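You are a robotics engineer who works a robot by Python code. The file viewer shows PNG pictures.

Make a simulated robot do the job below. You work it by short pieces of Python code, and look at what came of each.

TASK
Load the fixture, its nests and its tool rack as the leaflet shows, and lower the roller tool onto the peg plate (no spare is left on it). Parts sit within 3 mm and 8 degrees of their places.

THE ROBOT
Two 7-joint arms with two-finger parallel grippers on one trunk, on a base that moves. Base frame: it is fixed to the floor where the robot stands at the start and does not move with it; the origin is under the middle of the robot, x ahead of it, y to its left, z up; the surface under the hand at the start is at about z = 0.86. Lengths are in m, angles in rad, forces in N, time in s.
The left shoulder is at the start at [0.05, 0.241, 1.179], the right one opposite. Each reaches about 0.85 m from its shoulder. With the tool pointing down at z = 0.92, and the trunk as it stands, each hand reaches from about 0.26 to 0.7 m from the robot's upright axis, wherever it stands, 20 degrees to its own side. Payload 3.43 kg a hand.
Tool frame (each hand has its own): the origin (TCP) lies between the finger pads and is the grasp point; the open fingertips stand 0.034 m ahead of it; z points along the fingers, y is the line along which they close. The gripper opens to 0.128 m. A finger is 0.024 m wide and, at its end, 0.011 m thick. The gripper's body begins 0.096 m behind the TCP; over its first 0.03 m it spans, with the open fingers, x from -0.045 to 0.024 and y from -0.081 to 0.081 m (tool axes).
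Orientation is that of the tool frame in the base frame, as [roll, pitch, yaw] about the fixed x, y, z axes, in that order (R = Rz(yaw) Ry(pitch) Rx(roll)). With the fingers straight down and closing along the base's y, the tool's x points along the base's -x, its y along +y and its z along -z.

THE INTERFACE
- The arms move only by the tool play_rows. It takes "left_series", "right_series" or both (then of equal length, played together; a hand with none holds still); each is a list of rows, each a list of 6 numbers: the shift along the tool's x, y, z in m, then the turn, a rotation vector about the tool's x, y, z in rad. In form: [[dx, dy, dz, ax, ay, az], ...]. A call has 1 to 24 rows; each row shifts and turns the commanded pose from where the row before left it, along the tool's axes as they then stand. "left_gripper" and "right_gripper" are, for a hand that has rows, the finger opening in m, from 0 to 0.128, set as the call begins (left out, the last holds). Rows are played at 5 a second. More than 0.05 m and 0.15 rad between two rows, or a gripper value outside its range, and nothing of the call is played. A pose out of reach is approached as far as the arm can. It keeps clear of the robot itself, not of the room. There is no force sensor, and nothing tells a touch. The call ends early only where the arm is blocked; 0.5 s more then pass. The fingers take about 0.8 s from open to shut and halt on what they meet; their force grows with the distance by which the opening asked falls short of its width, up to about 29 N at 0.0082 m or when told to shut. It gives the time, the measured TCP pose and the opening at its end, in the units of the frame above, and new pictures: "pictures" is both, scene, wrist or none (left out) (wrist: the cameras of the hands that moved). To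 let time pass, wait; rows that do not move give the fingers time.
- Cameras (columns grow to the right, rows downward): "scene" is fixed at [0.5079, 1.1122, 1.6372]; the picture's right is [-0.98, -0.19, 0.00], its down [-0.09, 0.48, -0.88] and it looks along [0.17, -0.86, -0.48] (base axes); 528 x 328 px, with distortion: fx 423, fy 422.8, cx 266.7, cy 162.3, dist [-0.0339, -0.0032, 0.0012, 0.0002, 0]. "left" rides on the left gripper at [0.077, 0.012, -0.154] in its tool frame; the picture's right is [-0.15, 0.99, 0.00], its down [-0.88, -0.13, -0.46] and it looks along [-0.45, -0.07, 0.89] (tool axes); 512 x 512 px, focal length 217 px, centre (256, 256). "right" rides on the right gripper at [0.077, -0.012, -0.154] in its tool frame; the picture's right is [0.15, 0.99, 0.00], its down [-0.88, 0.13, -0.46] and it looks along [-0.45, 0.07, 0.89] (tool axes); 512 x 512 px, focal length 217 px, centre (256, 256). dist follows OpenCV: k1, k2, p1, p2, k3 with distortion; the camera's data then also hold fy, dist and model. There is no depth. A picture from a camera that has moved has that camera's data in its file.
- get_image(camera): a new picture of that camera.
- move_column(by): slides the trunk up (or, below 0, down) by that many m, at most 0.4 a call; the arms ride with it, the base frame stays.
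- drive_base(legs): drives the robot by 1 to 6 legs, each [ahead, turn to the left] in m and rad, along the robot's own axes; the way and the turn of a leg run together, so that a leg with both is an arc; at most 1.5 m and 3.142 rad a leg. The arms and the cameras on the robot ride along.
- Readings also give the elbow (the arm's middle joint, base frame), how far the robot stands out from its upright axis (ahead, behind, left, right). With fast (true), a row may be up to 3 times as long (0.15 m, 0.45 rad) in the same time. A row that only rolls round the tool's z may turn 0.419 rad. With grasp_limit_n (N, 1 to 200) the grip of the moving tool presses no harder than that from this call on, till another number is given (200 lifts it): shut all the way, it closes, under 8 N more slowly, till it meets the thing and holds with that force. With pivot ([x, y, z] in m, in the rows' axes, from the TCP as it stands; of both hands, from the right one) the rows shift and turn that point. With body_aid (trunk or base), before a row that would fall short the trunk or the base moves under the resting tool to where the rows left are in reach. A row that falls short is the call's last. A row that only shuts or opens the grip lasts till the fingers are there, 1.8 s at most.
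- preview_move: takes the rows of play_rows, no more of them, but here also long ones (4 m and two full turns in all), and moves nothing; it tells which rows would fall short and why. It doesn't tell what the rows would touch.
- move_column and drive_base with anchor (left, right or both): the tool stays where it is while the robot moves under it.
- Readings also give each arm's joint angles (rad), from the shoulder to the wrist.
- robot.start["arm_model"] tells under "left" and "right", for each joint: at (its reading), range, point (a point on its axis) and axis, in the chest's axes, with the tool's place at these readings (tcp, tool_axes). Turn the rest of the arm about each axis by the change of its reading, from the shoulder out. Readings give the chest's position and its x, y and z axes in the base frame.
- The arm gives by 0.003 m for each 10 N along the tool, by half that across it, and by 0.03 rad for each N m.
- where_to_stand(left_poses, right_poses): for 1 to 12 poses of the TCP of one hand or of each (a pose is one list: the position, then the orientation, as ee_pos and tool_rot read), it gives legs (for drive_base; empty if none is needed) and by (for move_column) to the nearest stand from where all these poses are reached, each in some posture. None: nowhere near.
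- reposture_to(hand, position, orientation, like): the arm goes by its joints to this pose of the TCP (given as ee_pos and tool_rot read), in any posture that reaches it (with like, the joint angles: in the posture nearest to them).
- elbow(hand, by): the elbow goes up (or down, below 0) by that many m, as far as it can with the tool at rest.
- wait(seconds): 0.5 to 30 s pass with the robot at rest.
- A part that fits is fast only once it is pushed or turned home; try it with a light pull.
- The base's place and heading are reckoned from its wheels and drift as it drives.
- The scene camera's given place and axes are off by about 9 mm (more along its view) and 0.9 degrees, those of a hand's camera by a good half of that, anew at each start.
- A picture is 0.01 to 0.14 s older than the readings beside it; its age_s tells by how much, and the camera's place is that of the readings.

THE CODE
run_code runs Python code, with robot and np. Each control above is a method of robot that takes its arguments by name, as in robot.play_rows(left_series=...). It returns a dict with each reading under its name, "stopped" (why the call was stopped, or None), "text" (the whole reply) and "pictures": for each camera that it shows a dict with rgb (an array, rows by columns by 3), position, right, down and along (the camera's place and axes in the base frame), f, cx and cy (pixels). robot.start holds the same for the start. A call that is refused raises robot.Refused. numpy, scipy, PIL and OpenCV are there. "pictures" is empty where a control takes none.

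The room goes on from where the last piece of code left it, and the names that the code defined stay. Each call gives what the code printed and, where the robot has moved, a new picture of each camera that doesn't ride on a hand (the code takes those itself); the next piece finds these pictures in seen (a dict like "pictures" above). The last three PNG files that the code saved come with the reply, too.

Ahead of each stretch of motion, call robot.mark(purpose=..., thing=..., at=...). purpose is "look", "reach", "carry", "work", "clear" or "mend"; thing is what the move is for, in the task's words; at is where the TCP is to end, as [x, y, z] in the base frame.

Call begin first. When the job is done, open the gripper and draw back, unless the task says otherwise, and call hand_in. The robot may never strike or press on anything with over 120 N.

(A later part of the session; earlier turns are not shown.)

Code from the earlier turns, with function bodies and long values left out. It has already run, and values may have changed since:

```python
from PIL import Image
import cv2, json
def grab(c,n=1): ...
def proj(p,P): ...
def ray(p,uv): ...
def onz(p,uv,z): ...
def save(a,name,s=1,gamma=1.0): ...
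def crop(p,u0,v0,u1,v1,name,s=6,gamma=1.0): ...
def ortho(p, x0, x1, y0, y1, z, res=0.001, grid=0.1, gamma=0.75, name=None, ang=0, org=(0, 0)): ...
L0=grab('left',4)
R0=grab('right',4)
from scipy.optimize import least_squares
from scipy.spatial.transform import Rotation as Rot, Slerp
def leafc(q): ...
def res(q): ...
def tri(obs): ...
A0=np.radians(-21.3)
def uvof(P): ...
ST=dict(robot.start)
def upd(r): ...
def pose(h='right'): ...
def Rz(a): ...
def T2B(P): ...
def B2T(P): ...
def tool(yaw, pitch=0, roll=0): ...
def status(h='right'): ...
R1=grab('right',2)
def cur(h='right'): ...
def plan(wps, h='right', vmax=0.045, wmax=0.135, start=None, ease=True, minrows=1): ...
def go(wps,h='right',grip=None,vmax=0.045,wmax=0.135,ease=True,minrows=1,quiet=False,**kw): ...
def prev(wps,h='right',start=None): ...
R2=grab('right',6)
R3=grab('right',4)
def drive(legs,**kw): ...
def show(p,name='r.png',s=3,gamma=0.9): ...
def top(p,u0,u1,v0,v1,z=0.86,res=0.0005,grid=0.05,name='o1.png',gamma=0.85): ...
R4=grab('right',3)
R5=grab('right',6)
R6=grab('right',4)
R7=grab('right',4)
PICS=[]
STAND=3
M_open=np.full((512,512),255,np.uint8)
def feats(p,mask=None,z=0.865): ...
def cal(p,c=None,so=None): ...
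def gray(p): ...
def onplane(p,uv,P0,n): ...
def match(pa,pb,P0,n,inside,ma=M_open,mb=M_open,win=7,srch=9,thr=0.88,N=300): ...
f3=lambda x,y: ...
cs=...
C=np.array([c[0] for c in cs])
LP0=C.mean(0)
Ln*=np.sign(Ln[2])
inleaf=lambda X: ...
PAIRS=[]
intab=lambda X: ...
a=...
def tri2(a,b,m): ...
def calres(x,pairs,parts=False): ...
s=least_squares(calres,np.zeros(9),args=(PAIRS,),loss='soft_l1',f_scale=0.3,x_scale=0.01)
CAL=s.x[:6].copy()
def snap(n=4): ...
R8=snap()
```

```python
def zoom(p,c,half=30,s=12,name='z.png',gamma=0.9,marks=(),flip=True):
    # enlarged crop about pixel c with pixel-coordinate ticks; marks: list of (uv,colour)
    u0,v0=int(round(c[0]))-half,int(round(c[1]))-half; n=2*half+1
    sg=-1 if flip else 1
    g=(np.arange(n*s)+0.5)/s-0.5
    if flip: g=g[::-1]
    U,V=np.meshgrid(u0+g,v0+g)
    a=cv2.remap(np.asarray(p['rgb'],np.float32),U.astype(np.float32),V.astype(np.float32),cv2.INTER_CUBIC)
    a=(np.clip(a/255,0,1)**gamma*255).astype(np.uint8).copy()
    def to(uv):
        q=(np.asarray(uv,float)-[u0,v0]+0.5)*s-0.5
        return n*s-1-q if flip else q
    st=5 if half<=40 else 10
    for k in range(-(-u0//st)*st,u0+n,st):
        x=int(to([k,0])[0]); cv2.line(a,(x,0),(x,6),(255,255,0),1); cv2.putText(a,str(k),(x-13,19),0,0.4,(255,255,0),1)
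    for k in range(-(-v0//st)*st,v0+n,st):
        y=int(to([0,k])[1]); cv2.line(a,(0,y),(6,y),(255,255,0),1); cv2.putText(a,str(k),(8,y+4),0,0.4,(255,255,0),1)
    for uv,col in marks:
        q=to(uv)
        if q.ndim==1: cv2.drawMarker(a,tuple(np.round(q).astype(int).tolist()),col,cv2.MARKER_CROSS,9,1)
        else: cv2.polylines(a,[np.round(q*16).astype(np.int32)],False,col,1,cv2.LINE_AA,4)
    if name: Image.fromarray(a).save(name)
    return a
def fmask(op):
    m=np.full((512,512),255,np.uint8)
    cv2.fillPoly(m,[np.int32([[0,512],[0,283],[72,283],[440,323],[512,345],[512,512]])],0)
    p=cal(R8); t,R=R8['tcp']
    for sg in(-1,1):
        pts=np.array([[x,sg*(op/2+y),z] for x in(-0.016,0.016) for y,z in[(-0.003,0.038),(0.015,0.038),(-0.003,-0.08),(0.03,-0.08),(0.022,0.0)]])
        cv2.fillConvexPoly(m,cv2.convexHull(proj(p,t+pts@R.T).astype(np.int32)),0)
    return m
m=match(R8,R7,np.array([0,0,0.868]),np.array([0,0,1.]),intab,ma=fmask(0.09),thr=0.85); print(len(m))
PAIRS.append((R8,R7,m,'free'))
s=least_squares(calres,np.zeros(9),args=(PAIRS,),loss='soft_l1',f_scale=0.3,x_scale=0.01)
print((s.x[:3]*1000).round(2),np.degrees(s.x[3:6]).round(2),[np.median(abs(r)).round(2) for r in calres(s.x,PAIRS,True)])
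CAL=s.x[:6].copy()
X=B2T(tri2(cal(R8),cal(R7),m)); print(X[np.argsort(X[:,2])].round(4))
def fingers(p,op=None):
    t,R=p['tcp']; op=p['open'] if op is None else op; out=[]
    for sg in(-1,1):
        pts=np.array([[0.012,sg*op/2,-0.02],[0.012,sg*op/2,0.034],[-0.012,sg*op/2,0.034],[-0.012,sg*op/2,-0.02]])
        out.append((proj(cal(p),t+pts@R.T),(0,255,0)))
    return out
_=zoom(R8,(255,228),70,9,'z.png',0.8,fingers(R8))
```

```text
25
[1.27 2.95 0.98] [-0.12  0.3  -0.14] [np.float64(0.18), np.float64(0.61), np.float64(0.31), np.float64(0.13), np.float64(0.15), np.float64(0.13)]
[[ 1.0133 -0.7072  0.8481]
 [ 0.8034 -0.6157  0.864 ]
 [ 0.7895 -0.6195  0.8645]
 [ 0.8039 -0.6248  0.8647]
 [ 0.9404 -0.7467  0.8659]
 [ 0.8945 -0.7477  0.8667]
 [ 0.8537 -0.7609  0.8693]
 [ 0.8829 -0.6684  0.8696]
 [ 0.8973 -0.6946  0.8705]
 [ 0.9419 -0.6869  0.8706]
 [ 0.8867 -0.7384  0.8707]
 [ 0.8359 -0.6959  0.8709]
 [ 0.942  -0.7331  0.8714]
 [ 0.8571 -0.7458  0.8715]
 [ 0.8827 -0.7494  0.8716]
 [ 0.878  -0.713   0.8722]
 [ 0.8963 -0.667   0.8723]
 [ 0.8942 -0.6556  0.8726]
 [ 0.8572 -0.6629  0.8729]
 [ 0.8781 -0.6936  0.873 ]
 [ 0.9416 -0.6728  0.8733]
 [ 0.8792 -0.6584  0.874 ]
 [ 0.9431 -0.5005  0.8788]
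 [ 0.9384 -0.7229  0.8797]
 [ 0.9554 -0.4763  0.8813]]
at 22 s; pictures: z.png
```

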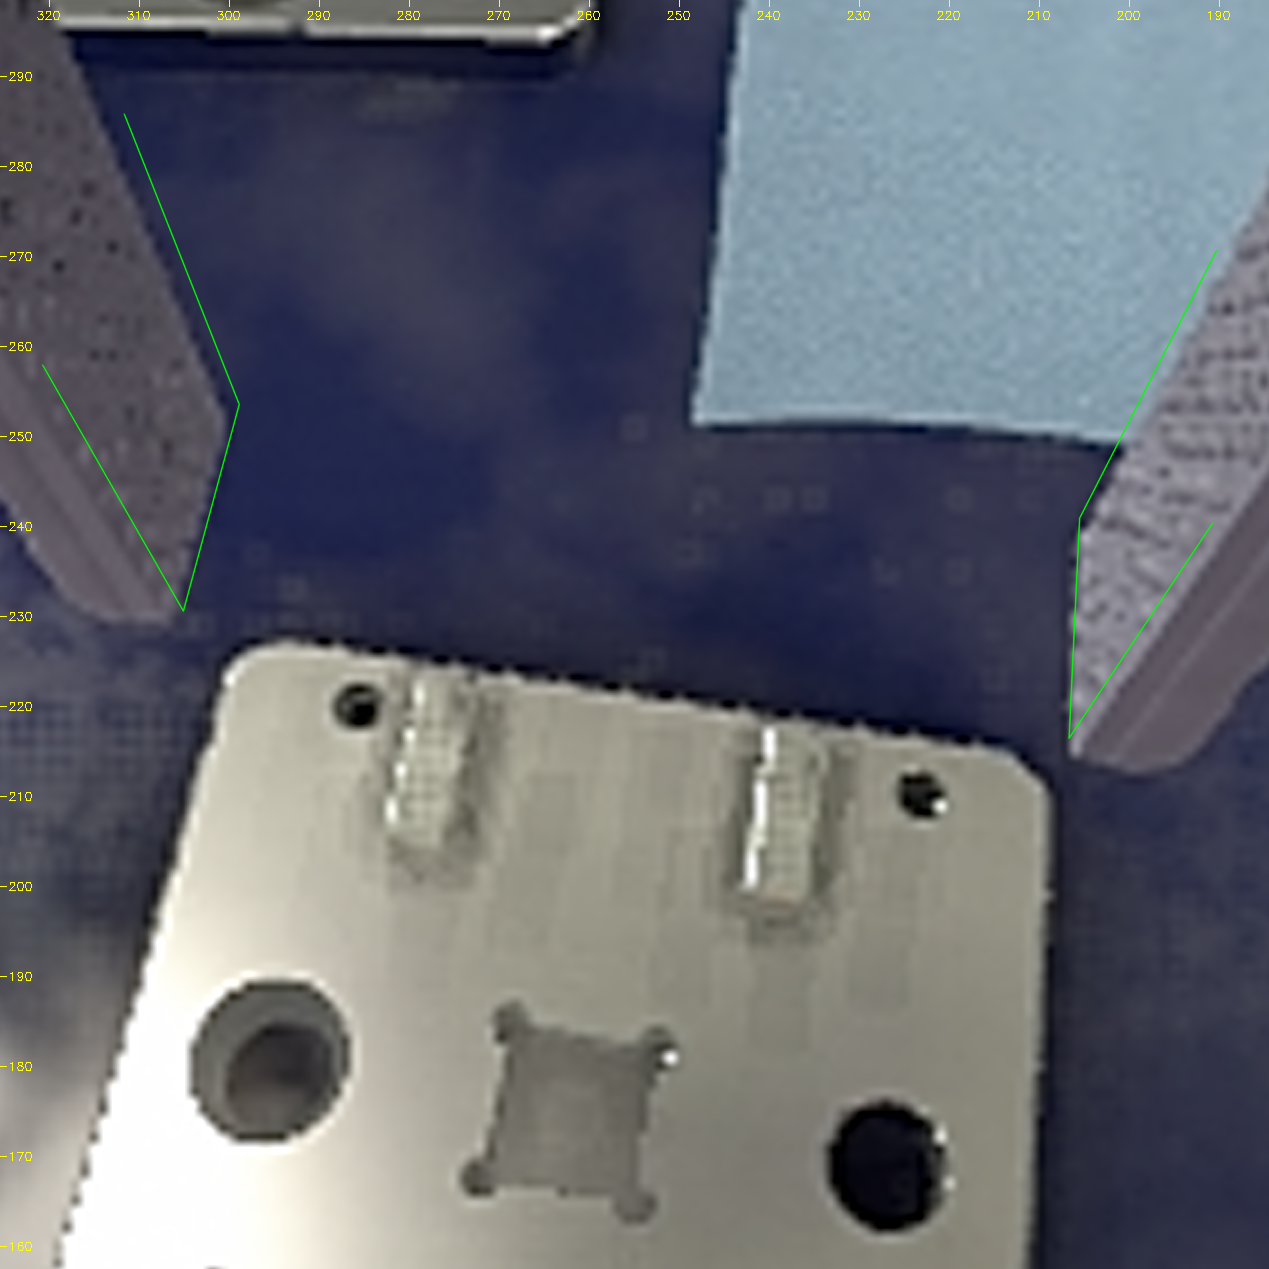

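```python
def circ_fit(p,c0,r0,z,free_r=True,sign=0,rng=0.0022,n=48,arc=None,chan=None,show_=False):
    # fit a horizontal circle (bench frame centre c0, radius r0, height z) to image edges
    q=cal(p); img=np.asarray(p['rgb'],np.float32) if chan is None else chan(np.asarray(p['rgb'],np.float32))[...,None].astype(np.float32)
    c=np.array(c0[:2],float); r=r0
    th=np.linspace(0,2*np.pi,n,endpoint=False) if arc is None else np.radians(np.linspace(arc[0],arc[1],n))
    D=np.stack([np.cos(th),np.sin(th)],1)
    for it in range(4):
        g=rng*(1 if it<2 else 0.6); t=np.linspace(-g,g,31)
        P=c+D[:,None,:]*(r+t)[None,:,None]; P=np.concatenate([P,np.full(P.shape[:2]+(1,),z)],-1)
        uv=proj(q,P@Rz(A0).T).astype(np.float32)
        a=cv2.remap(img,uv[...,0],uv[...,1],cv2.INTER_LINEAR).reshape(n,31,-1)
        from scipy.ndimage import gaussian_filter1d
        d=gaussian_filter1d(a,0.0005/(t[1]-t[0]),axis=1,order=1,mode='nearest')
        e=np.linalg.norm(d,axis=2) if sign==0 else sign*d.mean(2)
        k=e.argmax(1); w=np.clip(e.max(1),0,None); w=np.minimum(w/(np.median(w)+1e-9),1.0)*((k>0)&(k<30))
        E=c+D*(r+t[k])[:,None]
        f=lambda x:w*(np.linalg.norm(E-x[:2],axis=1)-(x[2] if free_r else r0))
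        s_=least_squares(f,np.r_[c,r],loss='cauchy',f_scale=0.0003,x_scale=0.001); c=s_.x[:2]; r=s_.x[2] if free_r else r0
    return c,r,np.median(abs(s_.fun))
def ring(p,c,r,z,col=(0,255,0)):
    th=np.linspace(0,2*np.pi,50); return (proj(cal(p),np.stack([c[0]+r*np.cos(th),c[1]+r*np.sin(th),np.full(50,z)],1)@Rz(A0).T),col)
def px2T(p,uv,z): return B2T(onz(cal(p),np.array(uv,float),z))
def T2px(p,P): return proj(cal(p),np.asarray(P,float)@Rz(A0).T)
def triT(obs):
    X,e=tri([(cal(p),uv) for p,uv in obs]); return B2T(X),e
ZP=0.872
HB=[]
for uv,r in [((285.7,220),0.003),((223,210),0.003),((302,153.5),0.003),((229,140.5),0.003),((295.5,180.5),0.0105),((227,169),0.0075)]:
    c,rr,e=circ_fit(R8,px2T(R8,uv,ZP),r,ZP,sign=1); c7,r7,e7=circ_fit(R7,c,r,ZP,sign=1,rng=0.003)
    X,ee=triT([(R8,T2px(R8,[*c,ZP])),(R7,T2px(R7,[*c7,ZP]))])
    print(c.round(4),round(rr,4),round(e,5),X.round(4)); HB.append(c)
HB=np.array(HB)
for z in (0.880,0.884): print(px2T(R8,[[282,208],[279.5,222],[274,207],[272.5,221],[242.5,200],[240.5,217],[235,199],[233.5,216]],z).round(4))
a=zoom(R5,T2px(R5,[0.735,0.07,0.875]),70,9,'z.png',1.0)
a=zoom(R4,T2px(R4,[0.745,0.10,0.875]),70,9,'z2.png',1.0)
a=zoom(L0,proj(L0,T2B([0.73,-0.15,0.875])),45,12,'z3.png',1.0) if False else crop(L0,0,260,130,330,'z3.png',10,0.9)
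```

```text
[ 0.9392 -0.6625] 0.0036 9e-05 [ 0.9395 -0.6628  0.8707]
[ 0.9383 -0.7458] 0.0034 0.00012 [ 0.9406 -0.7466  0.8659]
[ 0.8576 -0.6618] 0.0034 0.00022 [ 0.8575 -0.6627  0.8733]
[ 0.8576 -0.7448] 0.0034 0.00013 [ 0.8578 -0.7453  0.8699]
[ 0.8881 -0.662 ] 0.0108 9e-05 [ 0.888  -0.6623  0.8727]
[ 0.8873 -0.7451] 0.0079 9e-05 [ 0.8877 -0.7455  0.8702]
[[ 0.9213 -0.6723  0.88  ]
 [ 0.9401 -0.6716  0.88  ]
 [ 0.9216 -0.6824  0.88  ]
 [ 0.9401 -0.6808  0.88  ]
 [ 0.9188 -0.7224  0.88  ]
 [ 0.9411 -0.7223  0.88  ]
 [ 0.919  -0.7316  0.88  ]
 [ 0.9411 -0.7313  0.88  ]]
[[ 0.9201 -0.673   0.884 ]
 [ 0.9386 -0.6722  0.884 ]
 [ 0.9203 -0.683   0.884 ]
 [ 0.9386 -0.6813  0.884 ]
 [ 0.9176 -0.7223  0.884 ]
 [ 0.9395 -0.7222  0.884 ]
 [ 0.9178 -0.7314  0.884 ]
 [ 0.9396 -0.7311  0.884 ]]
at 22 s; pictures: z.png, z2.png, z3.png
```

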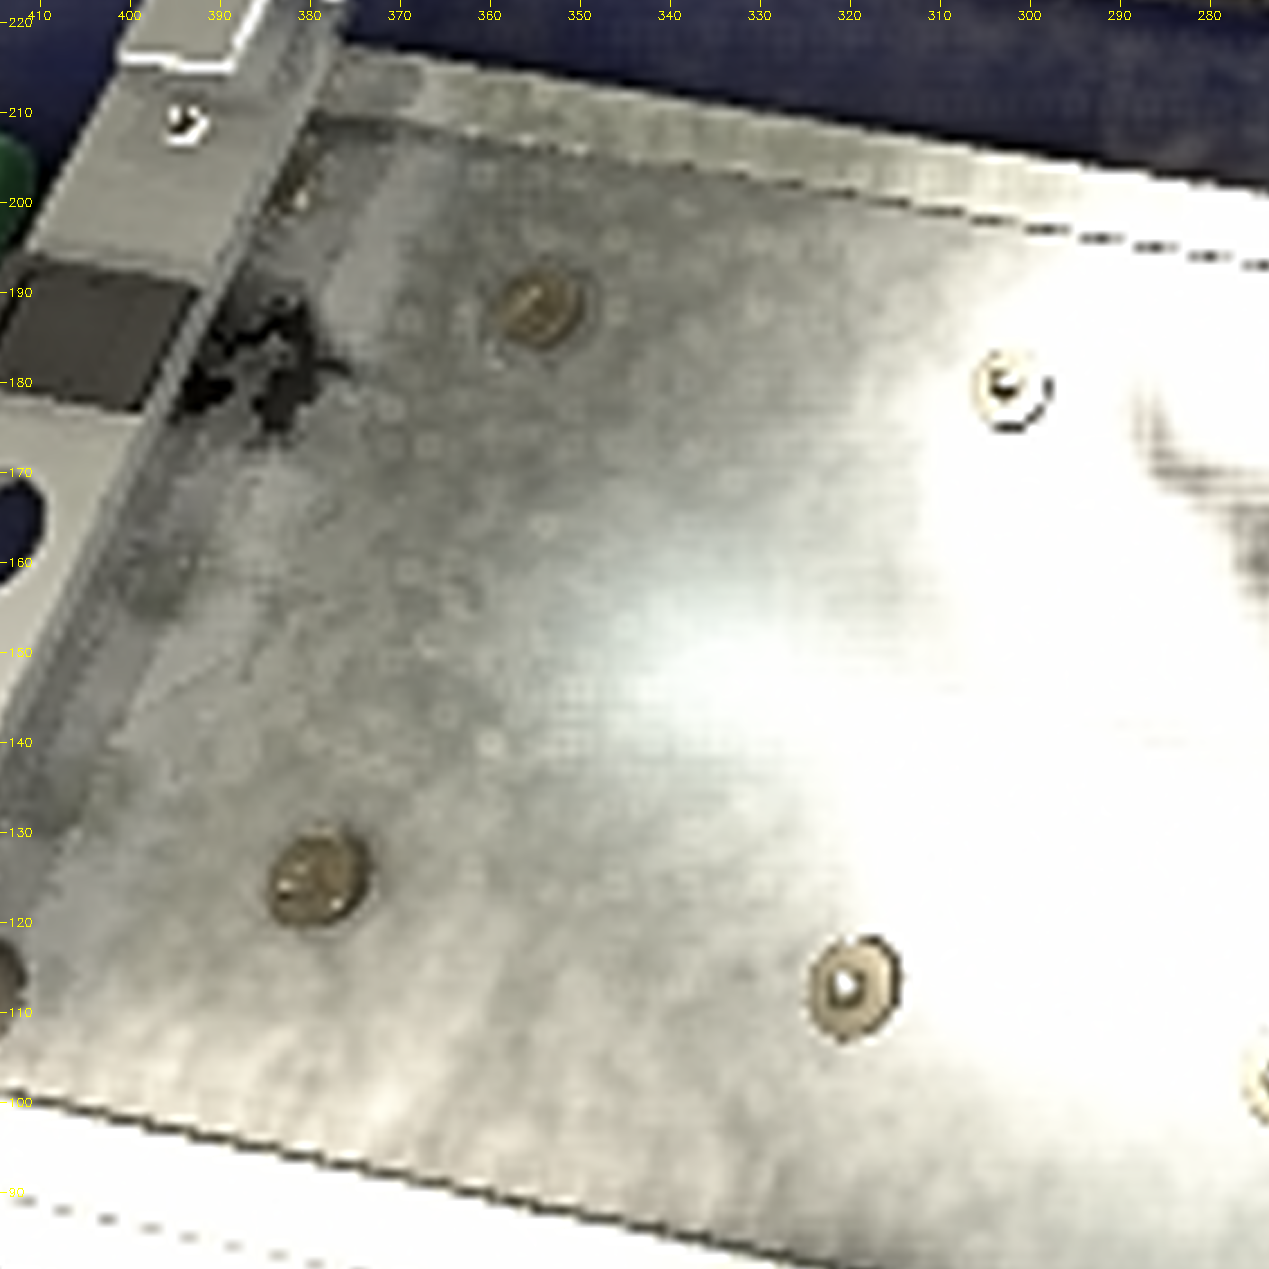

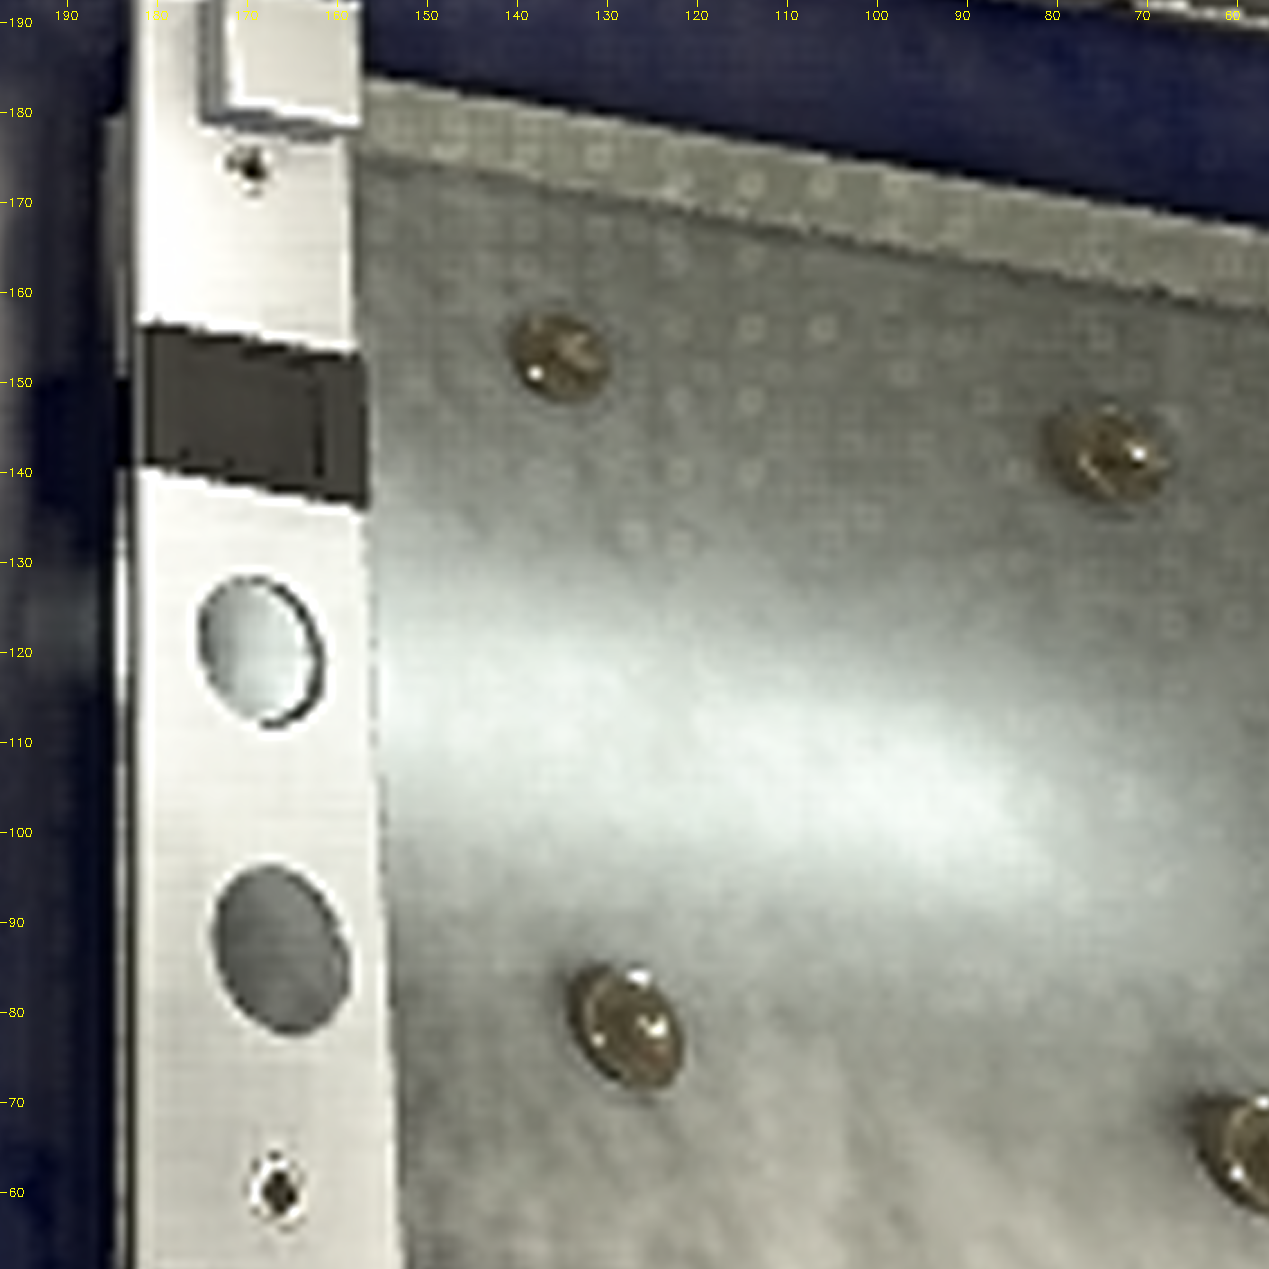

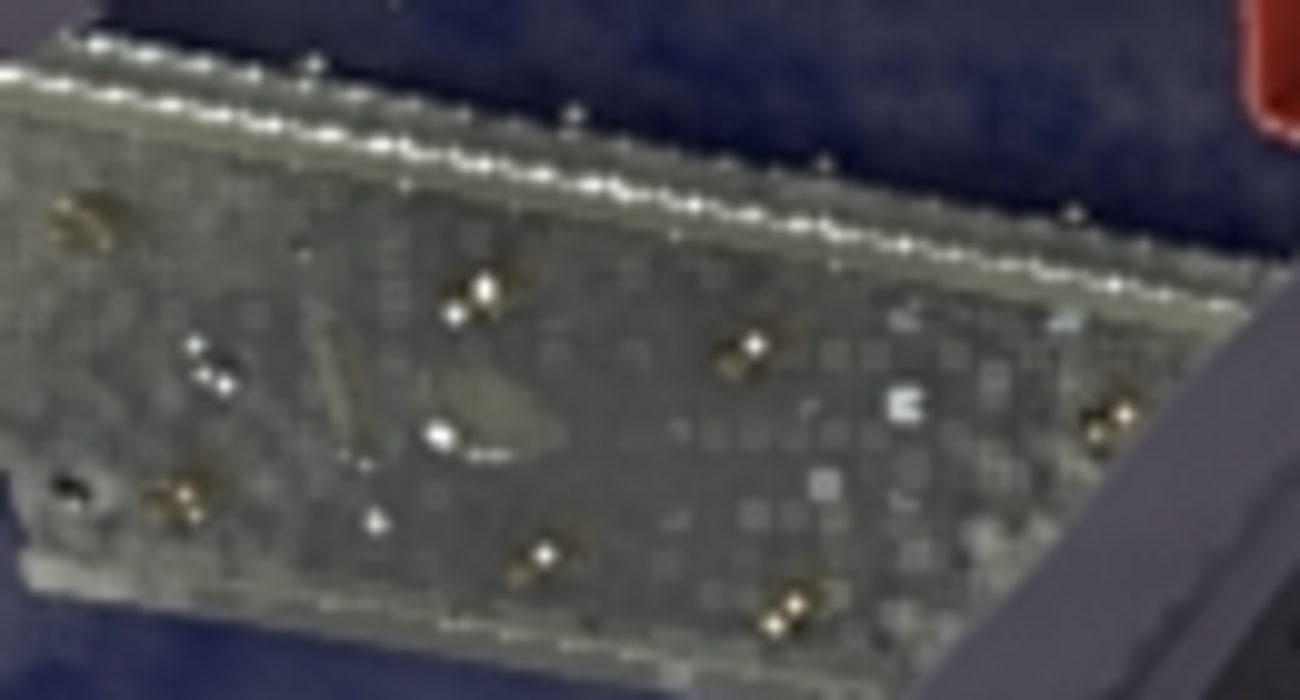

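```python
robot.mark(purpose='reach',thing='peg plate',at=T2B([0.929,-0.702,0.908]).tolist())
go([(T2B([0.929,-0.702,0.94]),tool(-0.5,0)),(T2B([0.929,-0.702,0.909]),tool(-0.5,0))],grip=0.072,vmax=0.03)
R9=snap()
_=zoom(R9,(255,215),100,6,'z.png',0.8,fingers(R9)+[ring(R9,c,r,ZP) for c,r in zip(HB,[0.0034]*4+[0.0108,0.0079])])
```

```text
t=23.0 right uvz [ 0.9269 -0.7022  0.9086] rpy [-0.1  0.  -0.3] open 0.072 q [ 0.84  1.66 -1.28  0.54 -1.17  1.41 -2.71] elbow [ 0.648 -0.807  1.184] base uv [ 0.1   -0.855] hd 89.9 chest z 1.1766
  rows 5 err mm [-2.1 -0.2 -0.4] deg [-0.15  0.    0.17]
at 23 s; pictures: scene, z.png
```

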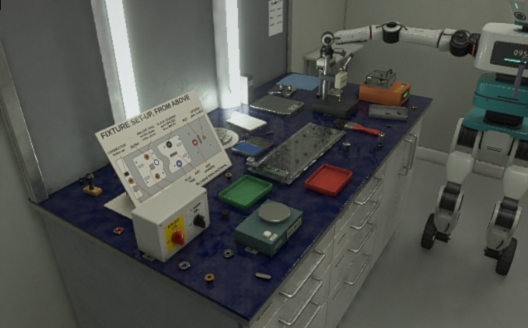

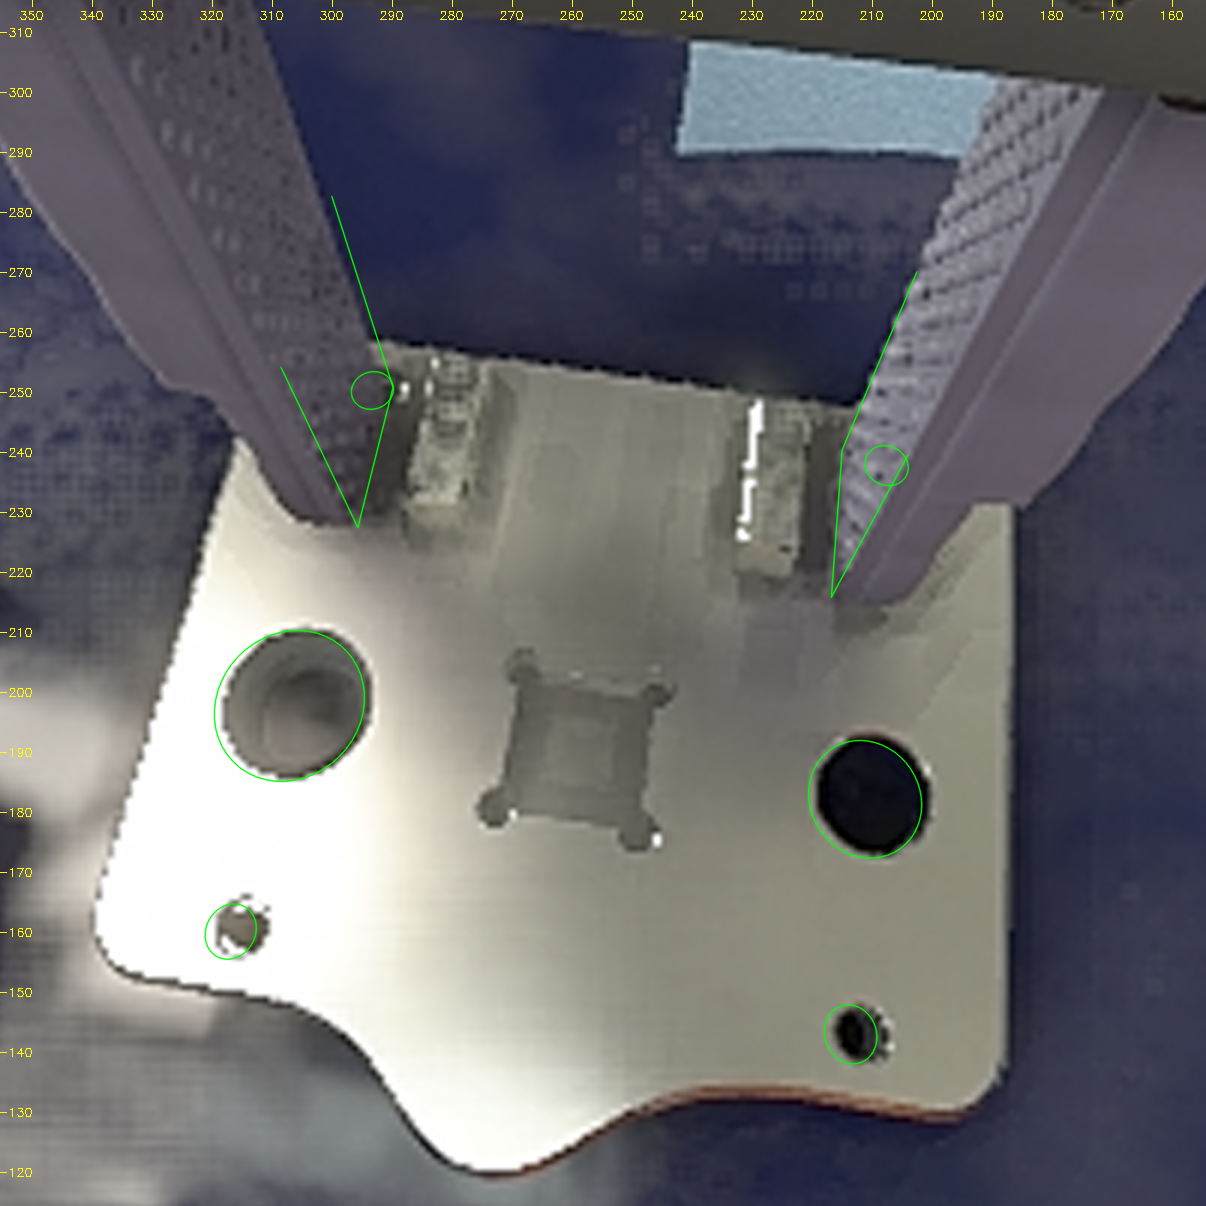

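```python
H9=[]
for i,r in [(2,0.0034),(3,0.0034),(4,0.0108),(5,0.0079)]:
    c,rr,e=circ_fit(R9,HB[i]+[0,-0.001],r,ZP,sign=1,rng=0.0015); H9.append(c); print(c.round(4),round(rr,4),(c-HB[i]).round(4))
H9=np.array(H9)
for a,b,i,j in[(0,1,2,3),(2,3,4,5)]:
    d9=np.linalg.norm(H9[a]-H9[b]); d8=np.linalg.norm(HB[i]-HB[j]); z8,z9=cal(R8)['position'][2],cal(R9)['position'][2]
    k8,k9=d8/(z8-ZP),d9/(z9-ZP); print(d8,d9,'z',(k9*z9-k8*z8)/(k9-k8))
print(ST['text'])
```

```text
[ 0.8582 -0.6631] 0.0037 [ 0.0005 -0.0013]
[ 0.8578 -0.7463] 0.0033 [ 0.0002 -0.0014]
[ 0.8886 -0.6631] 0.0108 [ 0.0005 -0.0011]
[ 0.888  -0.7463] 0.008 [ 0.0007 -0.0011]
0.08298724425093534 0.08314117652007114 z 0.8731759087855971
0.08312070021186417 0.08312877728542677 z 0.8720619648911151
time: 23.0
left_ee_pos: [-0.1485, -0.3964, 1.1378]
left_tool_rot: [-3.141, 0.0, -1.945]
left_opening: 0.1279
left_joint angles: [2.173, 0.447, -1.738, 1.606, 2.112, -1.656, 1.138]
left_elbow: [-0.4464, -0.4324, 1.3382]
right_ee_pos: [0.6085, -0.9909, 0.9086]
right_tool_rot: [-3.139, 0.0, 2.764]
right_opening: 0.072
right_joint angles: [0.843, 1.658, -1.276, 0.541, -1.171, 1.407, -2.709]
right_elbow: [0.3102, -0.9874, 1.1839]
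right joints allow a turn about the tool's z of: [5.585, -0.175]
trunk travel left (down, up): [-0.348, 0.053]
robot x, y, heading: [-0.2172, -0.8329, 1.198]
stands out: [0.476, 0.28, 0.421, 0.875]
chest position: [-0.2188, -0.8302, 1.1766]
chest axes: [[0.3666, 0.9304, -0.0001], [-0.9304, 0.3666, 0.0001], [0.0002, 0.0001, 1.0]]
at 23 s; pictures: none, as the robot has not moved
```

```python
def grip(op,h='right',n=1,**kw):
    r=upd(robot.play_rows(**{h+'_series':[[0]*6]*n,h+'_gripper':op},**kw)); print('opening',ST[h+'_opening'],'t',ST['time']); return r
def rel(d,yaw=0,h='right'):
    p,R=cur(h); return (p+T2B(d),Rz(np.radians(yaw))@R)
go([rel([0.0005,-0.0008,-0.0014])])
grip(0.0)
R10=snap()
robot.mark(purpose='carry',thing='peg plate',at=T2B([0.73,0.09,0.92]).tolist())
go([rel([-0.01,-0.005,0.05])],vmax=0.02)
R11=snap()
a=zoom(R10,(255,205),100,4,None,0.8); b=zoom(R11,(255,205),100,4,None,0.8); Image.fromarray(np.hstack([a,b])).save('z.png')
```

```text
t=23.7 right uvz [ 0.9273 -0.7024  0.9073] rpy [-0.1  0.  -0.3] open 0.072 q [ 0.84  1.65 -1.28  0.53 -1.17  1.4  -2.72] elbow [ 0.644 -0.807  1.184] base uv [ 0.1   -0.855] hd 89.9 chest z 1.1766
  rows 1 err mm [-2.2  0.4 -0.3] deg [-0.15  0.    0.17]
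opening 0.0578 t 24.8
t=26.2 right uvz [ 0.9195 -0.7082  0.9576] rpy [-0.4 -0.2 -0.3] open 0.0578 q [ 0.84  1.77 -1.15  0.68 -1.26  1.49 -2.64] elbow [ 0.646 -0.832  1.213] base uv [ 0.1   -0.855] hd 89.9 chest z 1.1766
  rows 5 err mm [-0.  -0.4 -0. ] deg [-0.38 -0.23  0.16]
at 26 s; pictures: scene, z.png
```

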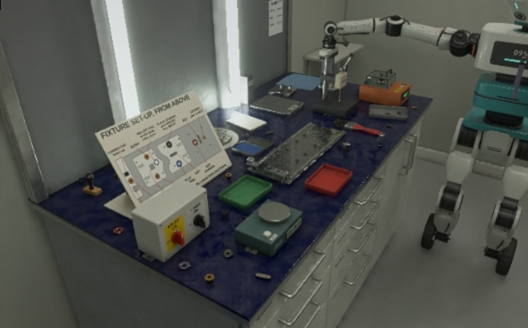

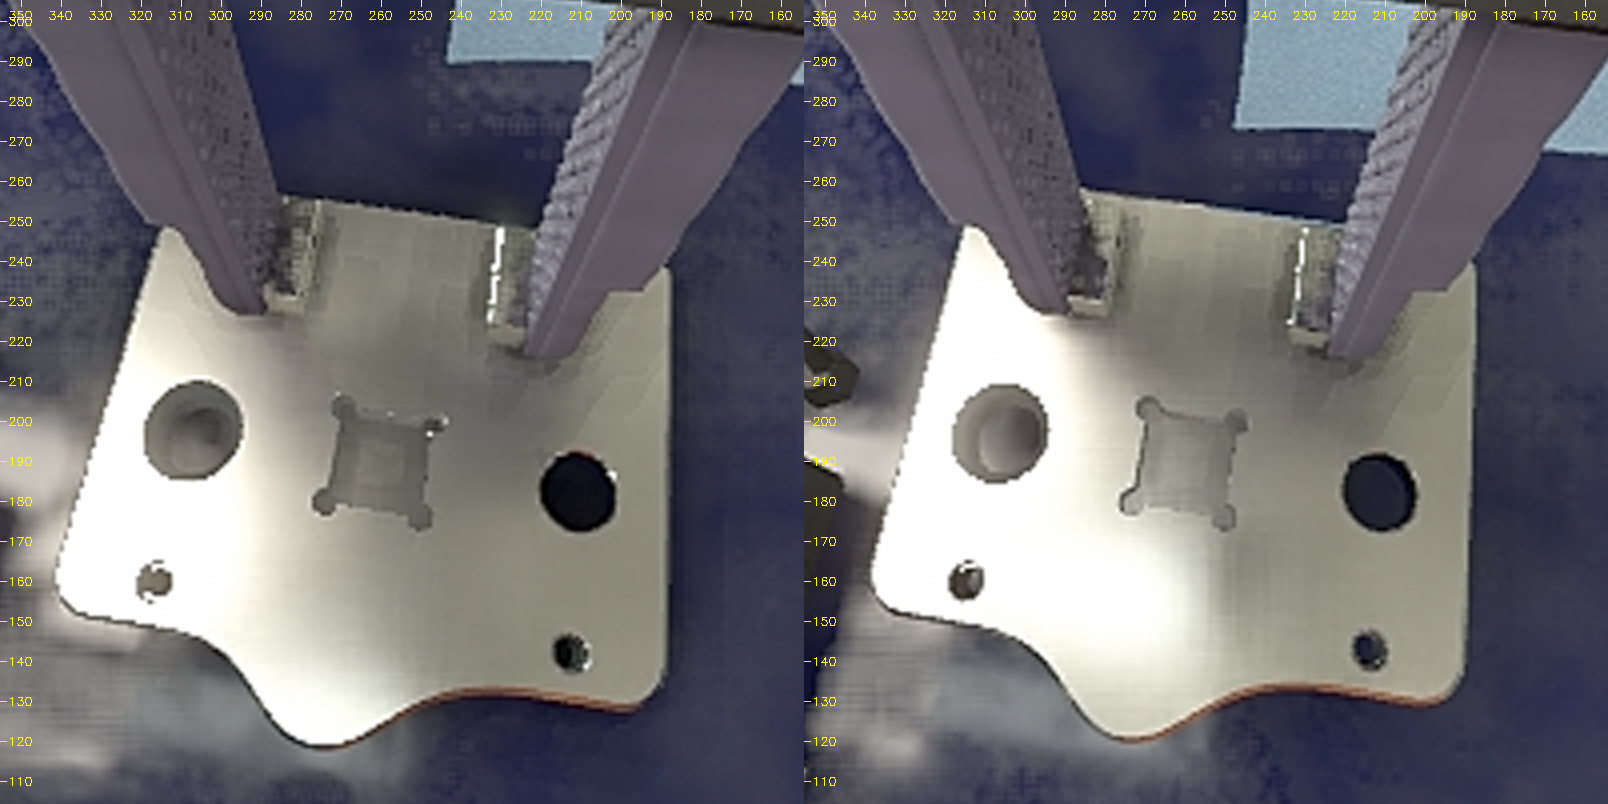

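```python
print('orange top',triT([(R6,f3(1467,893)),(R7,f3(573,1447))]))
wp=[(T2B([0.89,-0.78,1.09]),tool(-12)),(T2B([0.77,-0.82,1.17]),tool(-75)),(T2B([0.61,-0.70,1.16]),tool(-170))]
_=prev(wp)
```

```text
orange top (array([ 0.72861141, -0.7142717 ,  1.01611083]), [array([0.8, 0.6]), array([-0.4, -1.9])])
21 every row is in reach
at 26 s; pictures: scene
```

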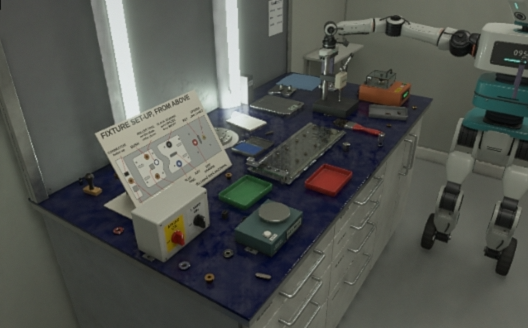

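```python
go(wp,vmax=0.035)
R12=snap(); show(R12,s=2)
a=zoom(R11,(255,205),100,4,None,0.8); b=zoom(R12,(255,205),100,4,None,0.8); Image.fromarray(np.hstack([a,b])).save('z.png')
```

```text
t=32.7 right uvz [ 0.609  -0.6998  1.1595] rpy [-1.000e-01 -2.000e-01 -1.699e+02] open 0.0578 q [ 0.98  2.43 -0.65  2.   -0.94  1.79  1.25] elbow [ 0.551 -0.982  1.316] base uv [ 0.1   -0.855] hd 89.9 chest z 1.1766
  rows 27 err mm [-1.   0.2 -0.5] deg [0.11 0.25 0.07]
at 33 s; pictures: scene, r.png, z.png
```

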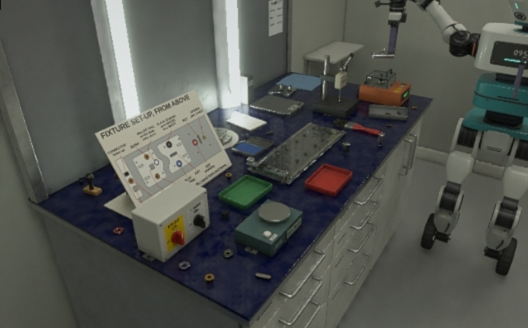

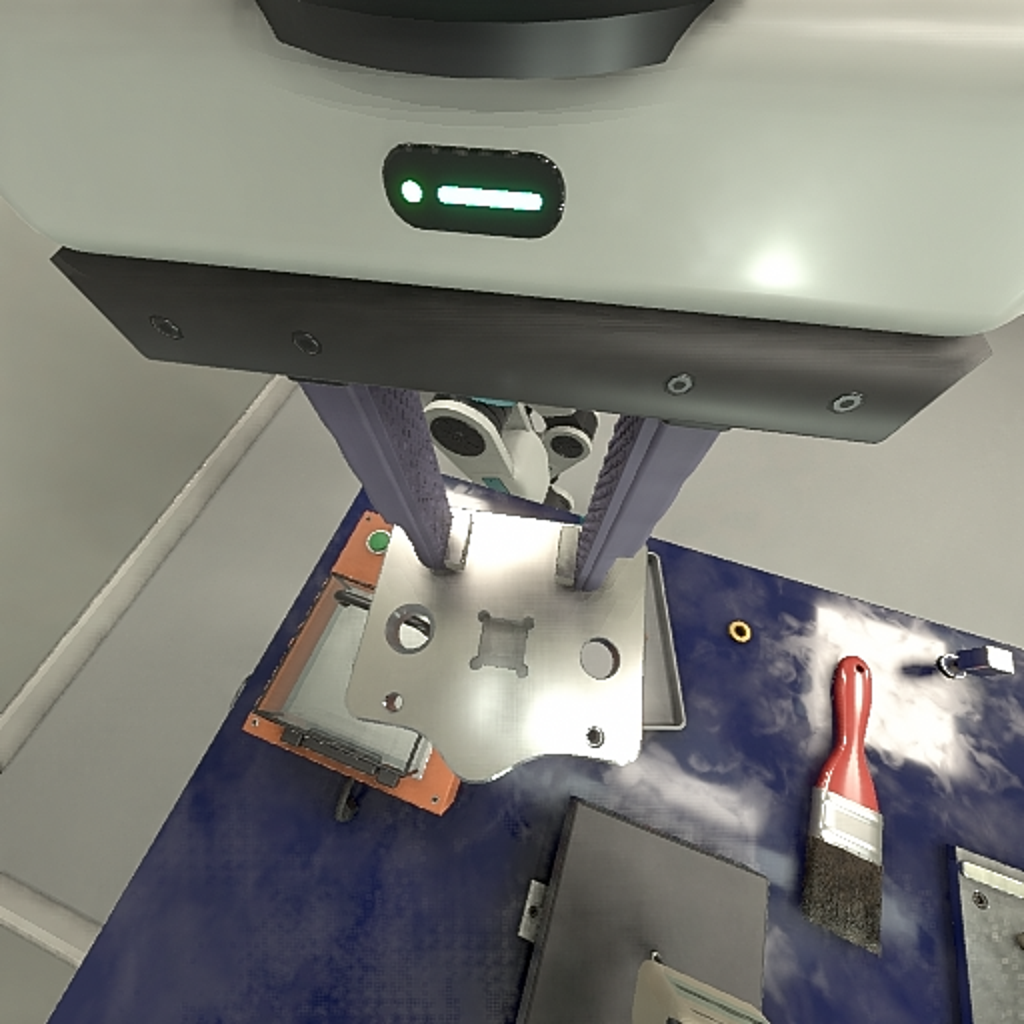

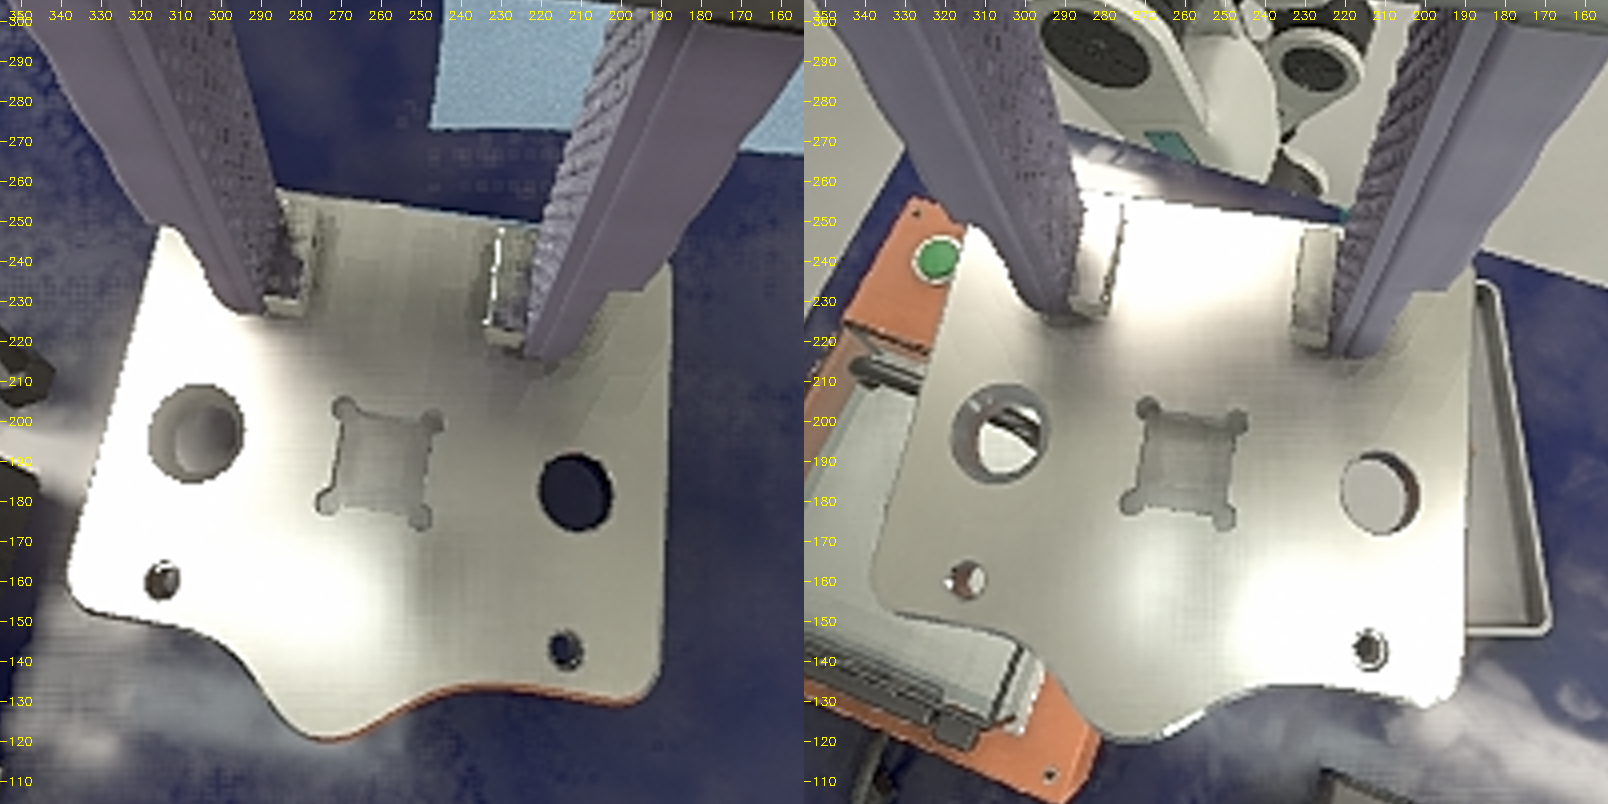

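```python
drive([[0.76,0]]); STAND=4
R13=snap(); show(R13,'r0.png',2)
wp=[(T2B([0.735,0.085,1.0]),tool(-271))]
wp=[(T2B([0.68,0.075,1.08]),tool(-220))]+wp
prev(wp)
```

```text
t=36.6 right uvz [0.6069 0.0864 1.1591] rpy [  -0.    -0.2 -169.2] open 0.0578 q [ 0.98  2.43 -0.65  2.   -0.94  1.8   1.24] elbow [ 0.551 -0.2    1.318] base uv [ 0.097 -0.075] hd 90.6 chest z 1.1757
15 every row is in reach
at 37 s; pictures: scene, r0.png
```

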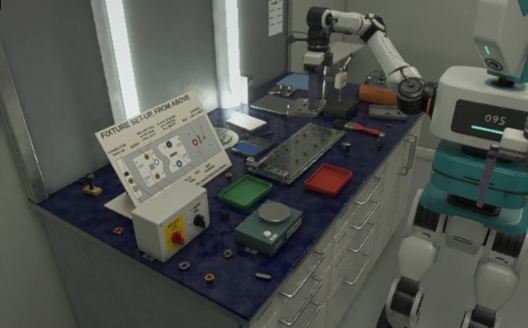

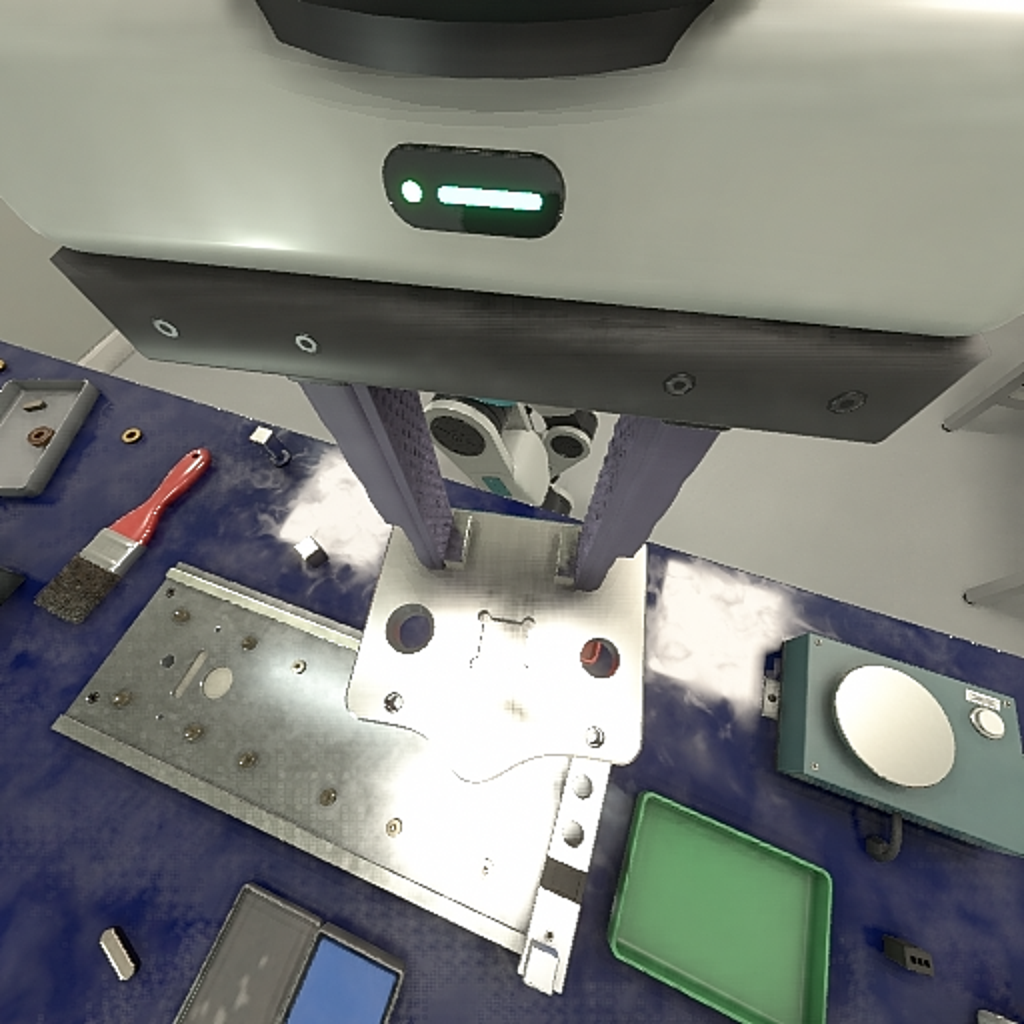

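```python
go(wp,vmax=0.035)
R14=snap(); show(R14)
_=top(cal(R14),0.6,0.9,-0.15,0.25,0.875,0.0003,0.02)
```

```text
t=40.6 right uvz [0.7349 0.0857 1.0015] rpy [-0.  -0.1 89.1] open 0.0578 q [ 0.87  2.3  -1.21  1.78 -1.16  1.31  2.67] elbow [ 0.583 -0.164  1.308] base uv [ 0.097 -0.075] hd 90.6 chest z 1.1768
  rows 15 err mm [-0.1  0.7  1.5] deg [ 0.06 -0.03  0.06]
at 41 s; pictures: scene, r.png, o1.png
```

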